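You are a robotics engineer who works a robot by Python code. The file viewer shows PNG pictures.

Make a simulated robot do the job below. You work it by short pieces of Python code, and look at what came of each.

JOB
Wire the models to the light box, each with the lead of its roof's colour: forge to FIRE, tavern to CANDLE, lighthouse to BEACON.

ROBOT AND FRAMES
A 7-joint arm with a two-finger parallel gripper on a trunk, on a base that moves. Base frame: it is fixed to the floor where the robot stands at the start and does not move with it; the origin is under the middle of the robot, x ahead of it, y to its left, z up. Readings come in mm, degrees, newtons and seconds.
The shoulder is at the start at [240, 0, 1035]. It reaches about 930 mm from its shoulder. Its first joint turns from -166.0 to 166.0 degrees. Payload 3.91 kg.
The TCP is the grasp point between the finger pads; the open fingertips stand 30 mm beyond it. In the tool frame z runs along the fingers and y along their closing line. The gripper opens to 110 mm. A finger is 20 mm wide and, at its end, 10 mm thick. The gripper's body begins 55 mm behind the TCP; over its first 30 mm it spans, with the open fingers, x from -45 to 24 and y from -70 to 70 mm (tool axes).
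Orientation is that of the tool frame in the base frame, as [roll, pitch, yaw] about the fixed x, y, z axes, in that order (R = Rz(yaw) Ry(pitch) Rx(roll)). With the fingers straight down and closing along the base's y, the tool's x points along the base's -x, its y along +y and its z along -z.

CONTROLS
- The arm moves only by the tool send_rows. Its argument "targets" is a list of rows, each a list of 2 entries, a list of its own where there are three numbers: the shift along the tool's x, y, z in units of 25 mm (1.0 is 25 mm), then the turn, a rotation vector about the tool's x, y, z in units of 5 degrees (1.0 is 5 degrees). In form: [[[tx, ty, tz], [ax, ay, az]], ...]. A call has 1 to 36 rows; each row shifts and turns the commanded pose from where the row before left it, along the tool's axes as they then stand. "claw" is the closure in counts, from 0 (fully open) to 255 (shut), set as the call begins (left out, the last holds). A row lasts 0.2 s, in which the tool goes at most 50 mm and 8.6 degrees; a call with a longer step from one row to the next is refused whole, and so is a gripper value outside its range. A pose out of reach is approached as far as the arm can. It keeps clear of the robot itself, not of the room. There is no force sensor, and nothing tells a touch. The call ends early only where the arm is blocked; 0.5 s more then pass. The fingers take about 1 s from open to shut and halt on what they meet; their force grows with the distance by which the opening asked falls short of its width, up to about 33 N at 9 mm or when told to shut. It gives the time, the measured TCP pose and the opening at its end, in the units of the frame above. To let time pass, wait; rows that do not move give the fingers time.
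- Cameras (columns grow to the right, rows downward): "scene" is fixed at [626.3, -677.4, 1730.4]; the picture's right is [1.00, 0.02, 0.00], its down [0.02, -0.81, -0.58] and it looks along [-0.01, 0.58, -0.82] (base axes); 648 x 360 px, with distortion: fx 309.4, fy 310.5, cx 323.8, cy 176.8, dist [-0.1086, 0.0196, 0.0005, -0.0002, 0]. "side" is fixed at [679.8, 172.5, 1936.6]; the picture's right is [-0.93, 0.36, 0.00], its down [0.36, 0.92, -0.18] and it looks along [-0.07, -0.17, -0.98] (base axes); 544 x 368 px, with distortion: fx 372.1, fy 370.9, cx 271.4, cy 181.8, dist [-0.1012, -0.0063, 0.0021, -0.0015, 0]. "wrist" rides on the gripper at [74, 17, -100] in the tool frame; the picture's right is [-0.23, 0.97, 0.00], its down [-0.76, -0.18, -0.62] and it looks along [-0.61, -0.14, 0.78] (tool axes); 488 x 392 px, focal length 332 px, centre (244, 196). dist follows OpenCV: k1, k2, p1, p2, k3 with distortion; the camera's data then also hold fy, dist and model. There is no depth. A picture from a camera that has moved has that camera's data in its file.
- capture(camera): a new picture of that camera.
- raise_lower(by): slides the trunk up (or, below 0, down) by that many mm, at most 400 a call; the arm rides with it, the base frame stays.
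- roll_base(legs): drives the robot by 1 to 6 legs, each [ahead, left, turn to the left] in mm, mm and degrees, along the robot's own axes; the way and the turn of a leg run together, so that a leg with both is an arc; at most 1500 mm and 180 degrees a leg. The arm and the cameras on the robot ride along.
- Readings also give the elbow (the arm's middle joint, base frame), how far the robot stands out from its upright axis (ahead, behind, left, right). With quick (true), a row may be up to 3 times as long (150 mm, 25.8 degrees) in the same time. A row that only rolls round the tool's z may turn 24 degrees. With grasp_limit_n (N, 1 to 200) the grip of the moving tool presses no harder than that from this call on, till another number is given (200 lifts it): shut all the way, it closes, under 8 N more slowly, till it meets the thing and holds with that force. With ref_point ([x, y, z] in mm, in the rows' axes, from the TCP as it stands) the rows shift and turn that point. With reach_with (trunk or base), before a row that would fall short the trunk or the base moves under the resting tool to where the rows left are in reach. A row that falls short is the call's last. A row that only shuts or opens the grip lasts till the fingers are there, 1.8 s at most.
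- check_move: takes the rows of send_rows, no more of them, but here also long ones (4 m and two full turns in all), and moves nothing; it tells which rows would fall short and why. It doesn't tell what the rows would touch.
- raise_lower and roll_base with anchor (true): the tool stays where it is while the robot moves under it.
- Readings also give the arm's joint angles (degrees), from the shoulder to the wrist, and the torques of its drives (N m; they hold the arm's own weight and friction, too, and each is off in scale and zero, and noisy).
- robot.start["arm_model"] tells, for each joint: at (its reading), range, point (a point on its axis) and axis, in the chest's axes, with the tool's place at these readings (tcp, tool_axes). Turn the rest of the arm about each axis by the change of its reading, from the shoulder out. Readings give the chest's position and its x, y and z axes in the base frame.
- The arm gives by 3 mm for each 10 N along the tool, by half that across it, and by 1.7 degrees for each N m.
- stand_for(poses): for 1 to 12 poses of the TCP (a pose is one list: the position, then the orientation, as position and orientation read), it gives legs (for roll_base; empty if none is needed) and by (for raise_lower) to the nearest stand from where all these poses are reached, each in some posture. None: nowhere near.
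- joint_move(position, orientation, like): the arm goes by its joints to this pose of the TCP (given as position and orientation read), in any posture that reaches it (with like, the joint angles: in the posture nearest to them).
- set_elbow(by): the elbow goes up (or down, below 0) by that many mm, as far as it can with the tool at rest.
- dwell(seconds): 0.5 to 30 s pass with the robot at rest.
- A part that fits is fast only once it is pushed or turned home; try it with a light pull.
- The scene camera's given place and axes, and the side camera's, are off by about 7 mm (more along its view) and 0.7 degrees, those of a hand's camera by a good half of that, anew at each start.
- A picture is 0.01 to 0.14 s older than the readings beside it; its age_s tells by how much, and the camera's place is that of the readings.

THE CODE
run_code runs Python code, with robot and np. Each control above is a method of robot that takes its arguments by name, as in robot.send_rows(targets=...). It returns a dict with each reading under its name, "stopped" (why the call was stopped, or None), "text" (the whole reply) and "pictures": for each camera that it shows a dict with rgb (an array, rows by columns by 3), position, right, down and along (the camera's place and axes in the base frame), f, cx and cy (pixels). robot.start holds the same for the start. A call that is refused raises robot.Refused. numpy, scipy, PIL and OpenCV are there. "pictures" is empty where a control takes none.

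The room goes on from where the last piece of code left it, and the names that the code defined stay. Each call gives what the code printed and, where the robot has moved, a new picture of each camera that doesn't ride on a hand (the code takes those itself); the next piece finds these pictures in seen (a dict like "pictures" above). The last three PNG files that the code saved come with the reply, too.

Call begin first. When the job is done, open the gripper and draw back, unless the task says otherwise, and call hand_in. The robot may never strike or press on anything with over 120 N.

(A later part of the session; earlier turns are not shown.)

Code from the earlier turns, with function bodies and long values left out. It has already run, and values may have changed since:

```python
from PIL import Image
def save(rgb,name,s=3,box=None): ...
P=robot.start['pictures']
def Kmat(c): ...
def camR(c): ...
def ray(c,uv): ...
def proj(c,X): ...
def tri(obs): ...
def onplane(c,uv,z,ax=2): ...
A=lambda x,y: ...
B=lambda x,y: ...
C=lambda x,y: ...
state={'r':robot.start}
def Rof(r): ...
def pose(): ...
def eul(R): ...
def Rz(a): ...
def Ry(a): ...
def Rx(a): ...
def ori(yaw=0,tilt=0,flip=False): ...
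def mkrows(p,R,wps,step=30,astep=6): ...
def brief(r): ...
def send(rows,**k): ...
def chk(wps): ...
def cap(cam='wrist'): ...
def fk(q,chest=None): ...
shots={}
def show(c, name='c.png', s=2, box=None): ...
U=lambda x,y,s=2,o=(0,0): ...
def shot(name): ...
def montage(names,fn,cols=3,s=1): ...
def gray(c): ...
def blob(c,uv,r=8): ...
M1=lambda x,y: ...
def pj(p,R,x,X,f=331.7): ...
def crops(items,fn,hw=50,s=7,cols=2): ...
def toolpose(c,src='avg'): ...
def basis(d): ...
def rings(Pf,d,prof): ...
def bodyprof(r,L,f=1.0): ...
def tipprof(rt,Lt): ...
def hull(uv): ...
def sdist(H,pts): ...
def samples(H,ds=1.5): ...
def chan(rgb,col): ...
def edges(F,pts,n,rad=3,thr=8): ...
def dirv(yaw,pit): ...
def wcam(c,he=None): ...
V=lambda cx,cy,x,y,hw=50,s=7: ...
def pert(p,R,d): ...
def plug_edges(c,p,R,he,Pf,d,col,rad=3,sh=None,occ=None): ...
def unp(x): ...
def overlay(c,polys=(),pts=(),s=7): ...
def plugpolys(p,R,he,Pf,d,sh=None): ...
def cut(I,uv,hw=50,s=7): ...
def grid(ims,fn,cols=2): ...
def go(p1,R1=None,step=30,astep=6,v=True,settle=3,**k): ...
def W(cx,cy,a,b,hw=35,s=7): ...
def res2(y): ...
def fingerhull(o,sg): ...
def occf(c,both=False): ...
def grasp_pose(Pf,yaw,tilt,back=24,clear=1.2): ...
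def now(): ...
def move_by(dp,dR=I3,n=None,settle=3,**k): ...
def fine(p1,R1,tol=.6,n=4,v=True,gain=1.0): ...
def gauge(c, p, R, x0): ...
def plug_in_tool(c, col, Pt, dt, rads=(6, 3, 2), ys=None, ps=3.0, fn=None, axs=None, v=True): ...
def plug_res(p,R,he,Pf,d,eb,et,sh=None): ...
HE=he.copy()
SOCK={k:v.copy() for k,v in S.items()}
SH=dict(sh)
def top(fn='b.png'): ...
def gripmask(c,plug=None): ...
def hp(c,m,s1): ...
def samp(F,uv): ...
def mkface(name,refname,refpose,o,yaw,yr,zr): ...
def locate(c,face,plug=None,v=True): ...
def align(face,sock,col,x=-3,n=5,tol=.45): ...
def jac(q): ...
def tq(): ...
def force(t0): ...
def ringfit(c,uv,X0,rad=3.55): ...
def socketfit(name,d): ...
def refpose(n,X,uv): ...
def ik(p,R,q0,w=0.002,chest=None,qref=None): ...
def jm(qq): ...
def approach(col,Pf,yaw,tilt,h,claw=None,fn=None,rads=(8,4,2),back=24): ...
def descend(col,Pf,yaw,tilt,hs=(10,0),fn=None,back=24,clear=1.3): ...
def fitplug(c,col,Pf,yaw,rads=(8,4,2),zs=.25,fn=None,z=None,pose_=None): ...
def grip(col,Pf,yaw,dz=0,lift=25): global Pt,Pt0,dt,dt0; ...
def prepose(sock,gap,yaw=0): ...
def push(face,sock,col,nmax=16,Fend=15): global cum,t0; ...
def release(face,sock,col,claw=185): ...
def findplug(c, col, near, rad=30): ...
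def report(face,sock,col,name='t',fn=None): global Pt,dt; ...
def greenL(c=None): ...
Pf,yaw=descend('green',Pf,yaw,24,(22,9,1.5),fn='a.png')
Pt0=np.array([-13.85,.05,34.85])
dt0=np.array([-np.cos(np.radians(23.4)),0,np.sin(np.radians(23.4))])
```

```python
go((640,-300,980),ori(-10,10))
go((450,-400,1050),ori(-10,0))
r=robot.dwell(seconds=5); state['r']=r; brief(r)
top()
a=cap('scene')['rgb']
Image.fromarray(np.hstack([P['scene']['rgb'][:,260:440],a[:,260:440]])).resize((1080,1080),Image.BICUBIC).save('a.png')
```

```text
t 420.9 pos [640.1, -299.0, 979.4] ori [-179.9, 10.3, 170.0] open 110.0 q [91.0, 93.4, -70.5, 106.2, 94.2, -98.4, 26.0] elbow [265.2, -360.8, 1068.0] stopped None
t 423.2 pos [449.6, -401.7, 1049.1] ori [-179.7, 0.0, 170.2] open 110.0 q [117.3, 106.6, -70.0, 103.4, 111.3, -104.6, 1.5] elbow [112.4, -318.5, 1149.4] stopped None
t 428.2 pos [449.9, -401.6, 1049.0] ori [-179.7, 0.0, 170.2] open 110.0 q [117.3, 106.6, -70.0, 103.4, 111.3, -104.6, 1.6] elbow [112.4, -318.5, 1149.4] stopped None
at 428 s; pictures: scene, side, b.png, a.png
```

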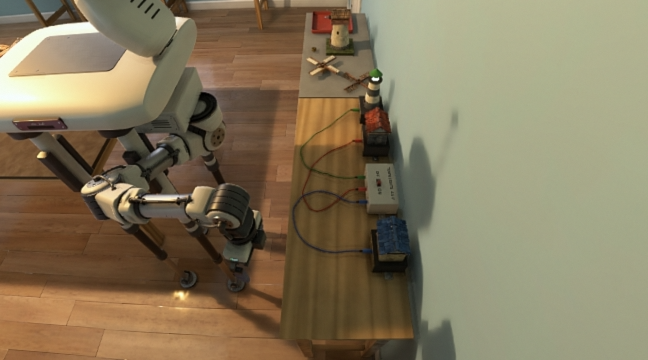

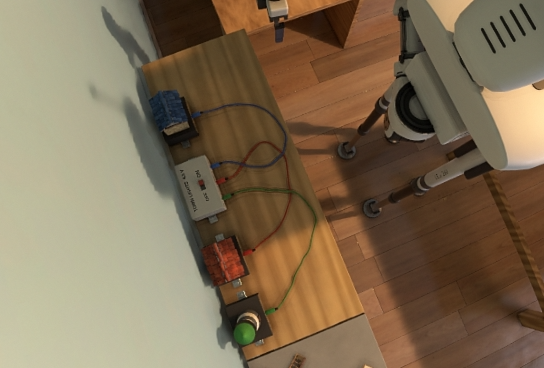

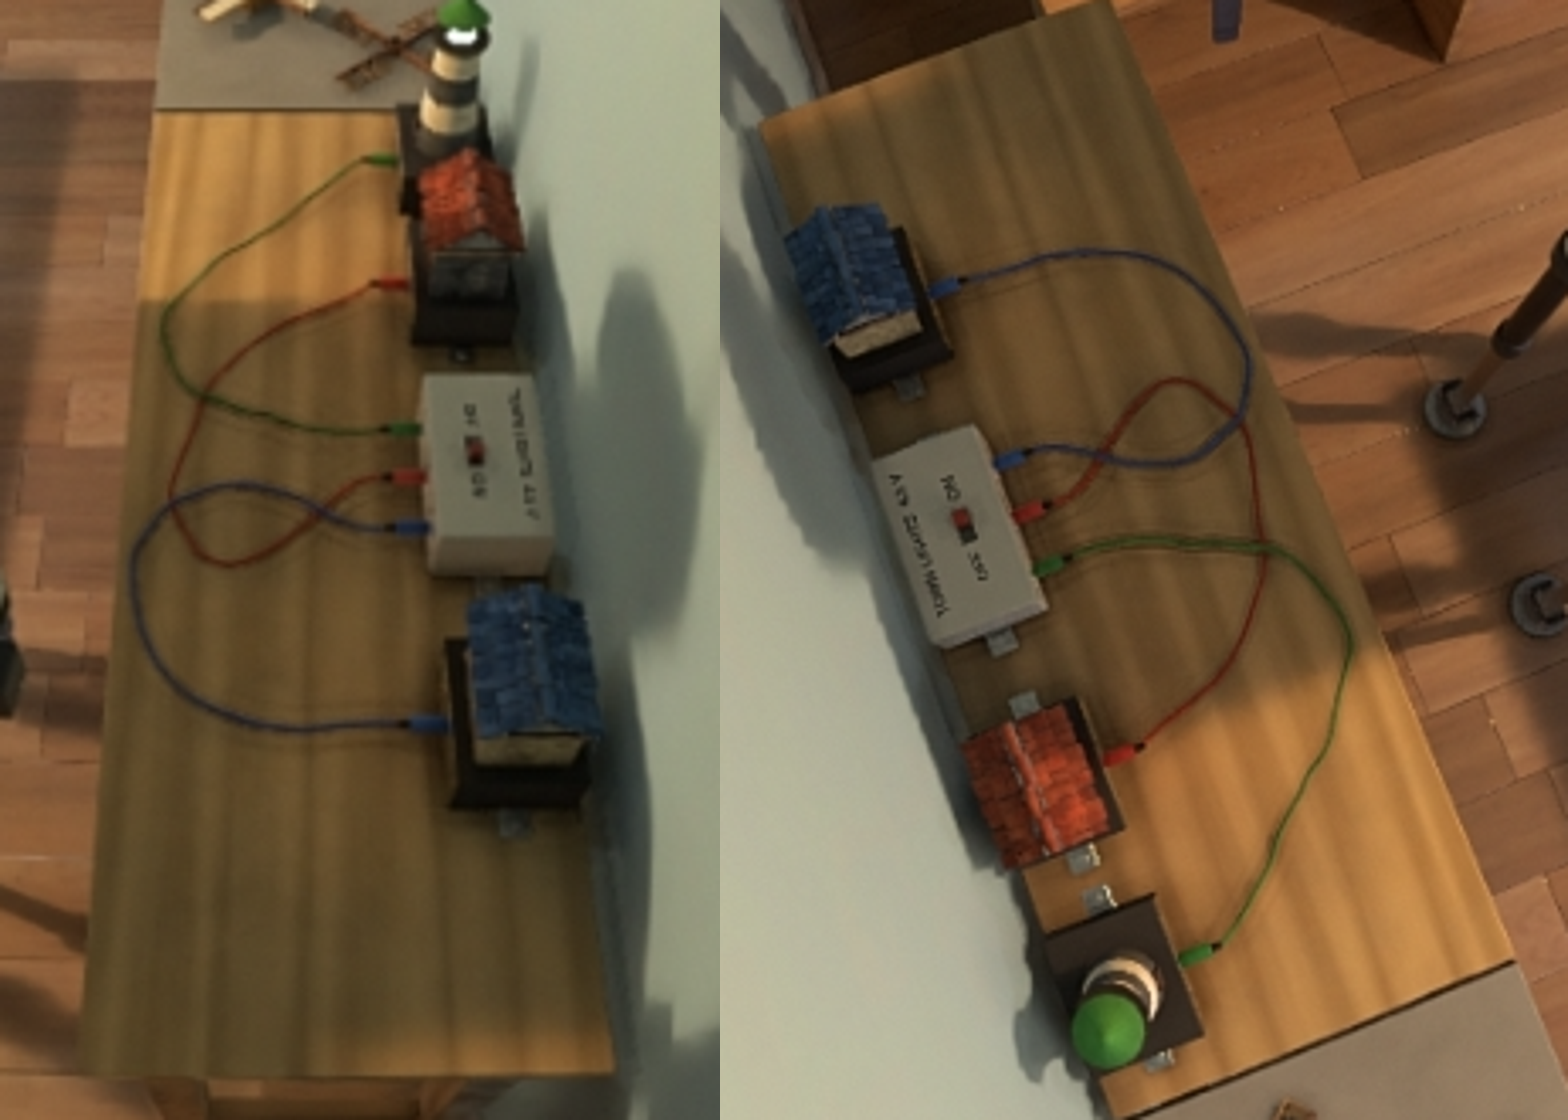

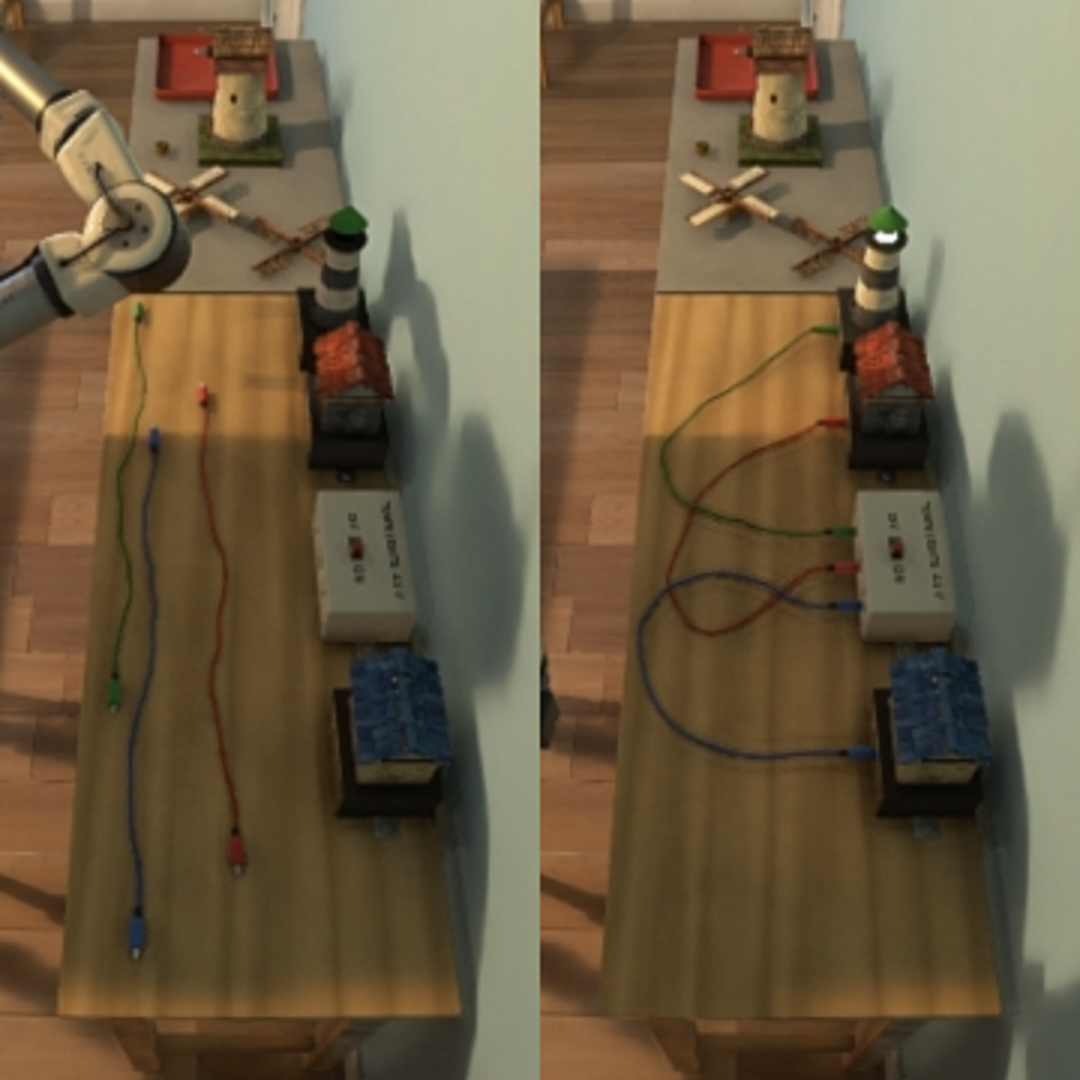

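Request:
hand_in()

```text
Handed in.
```

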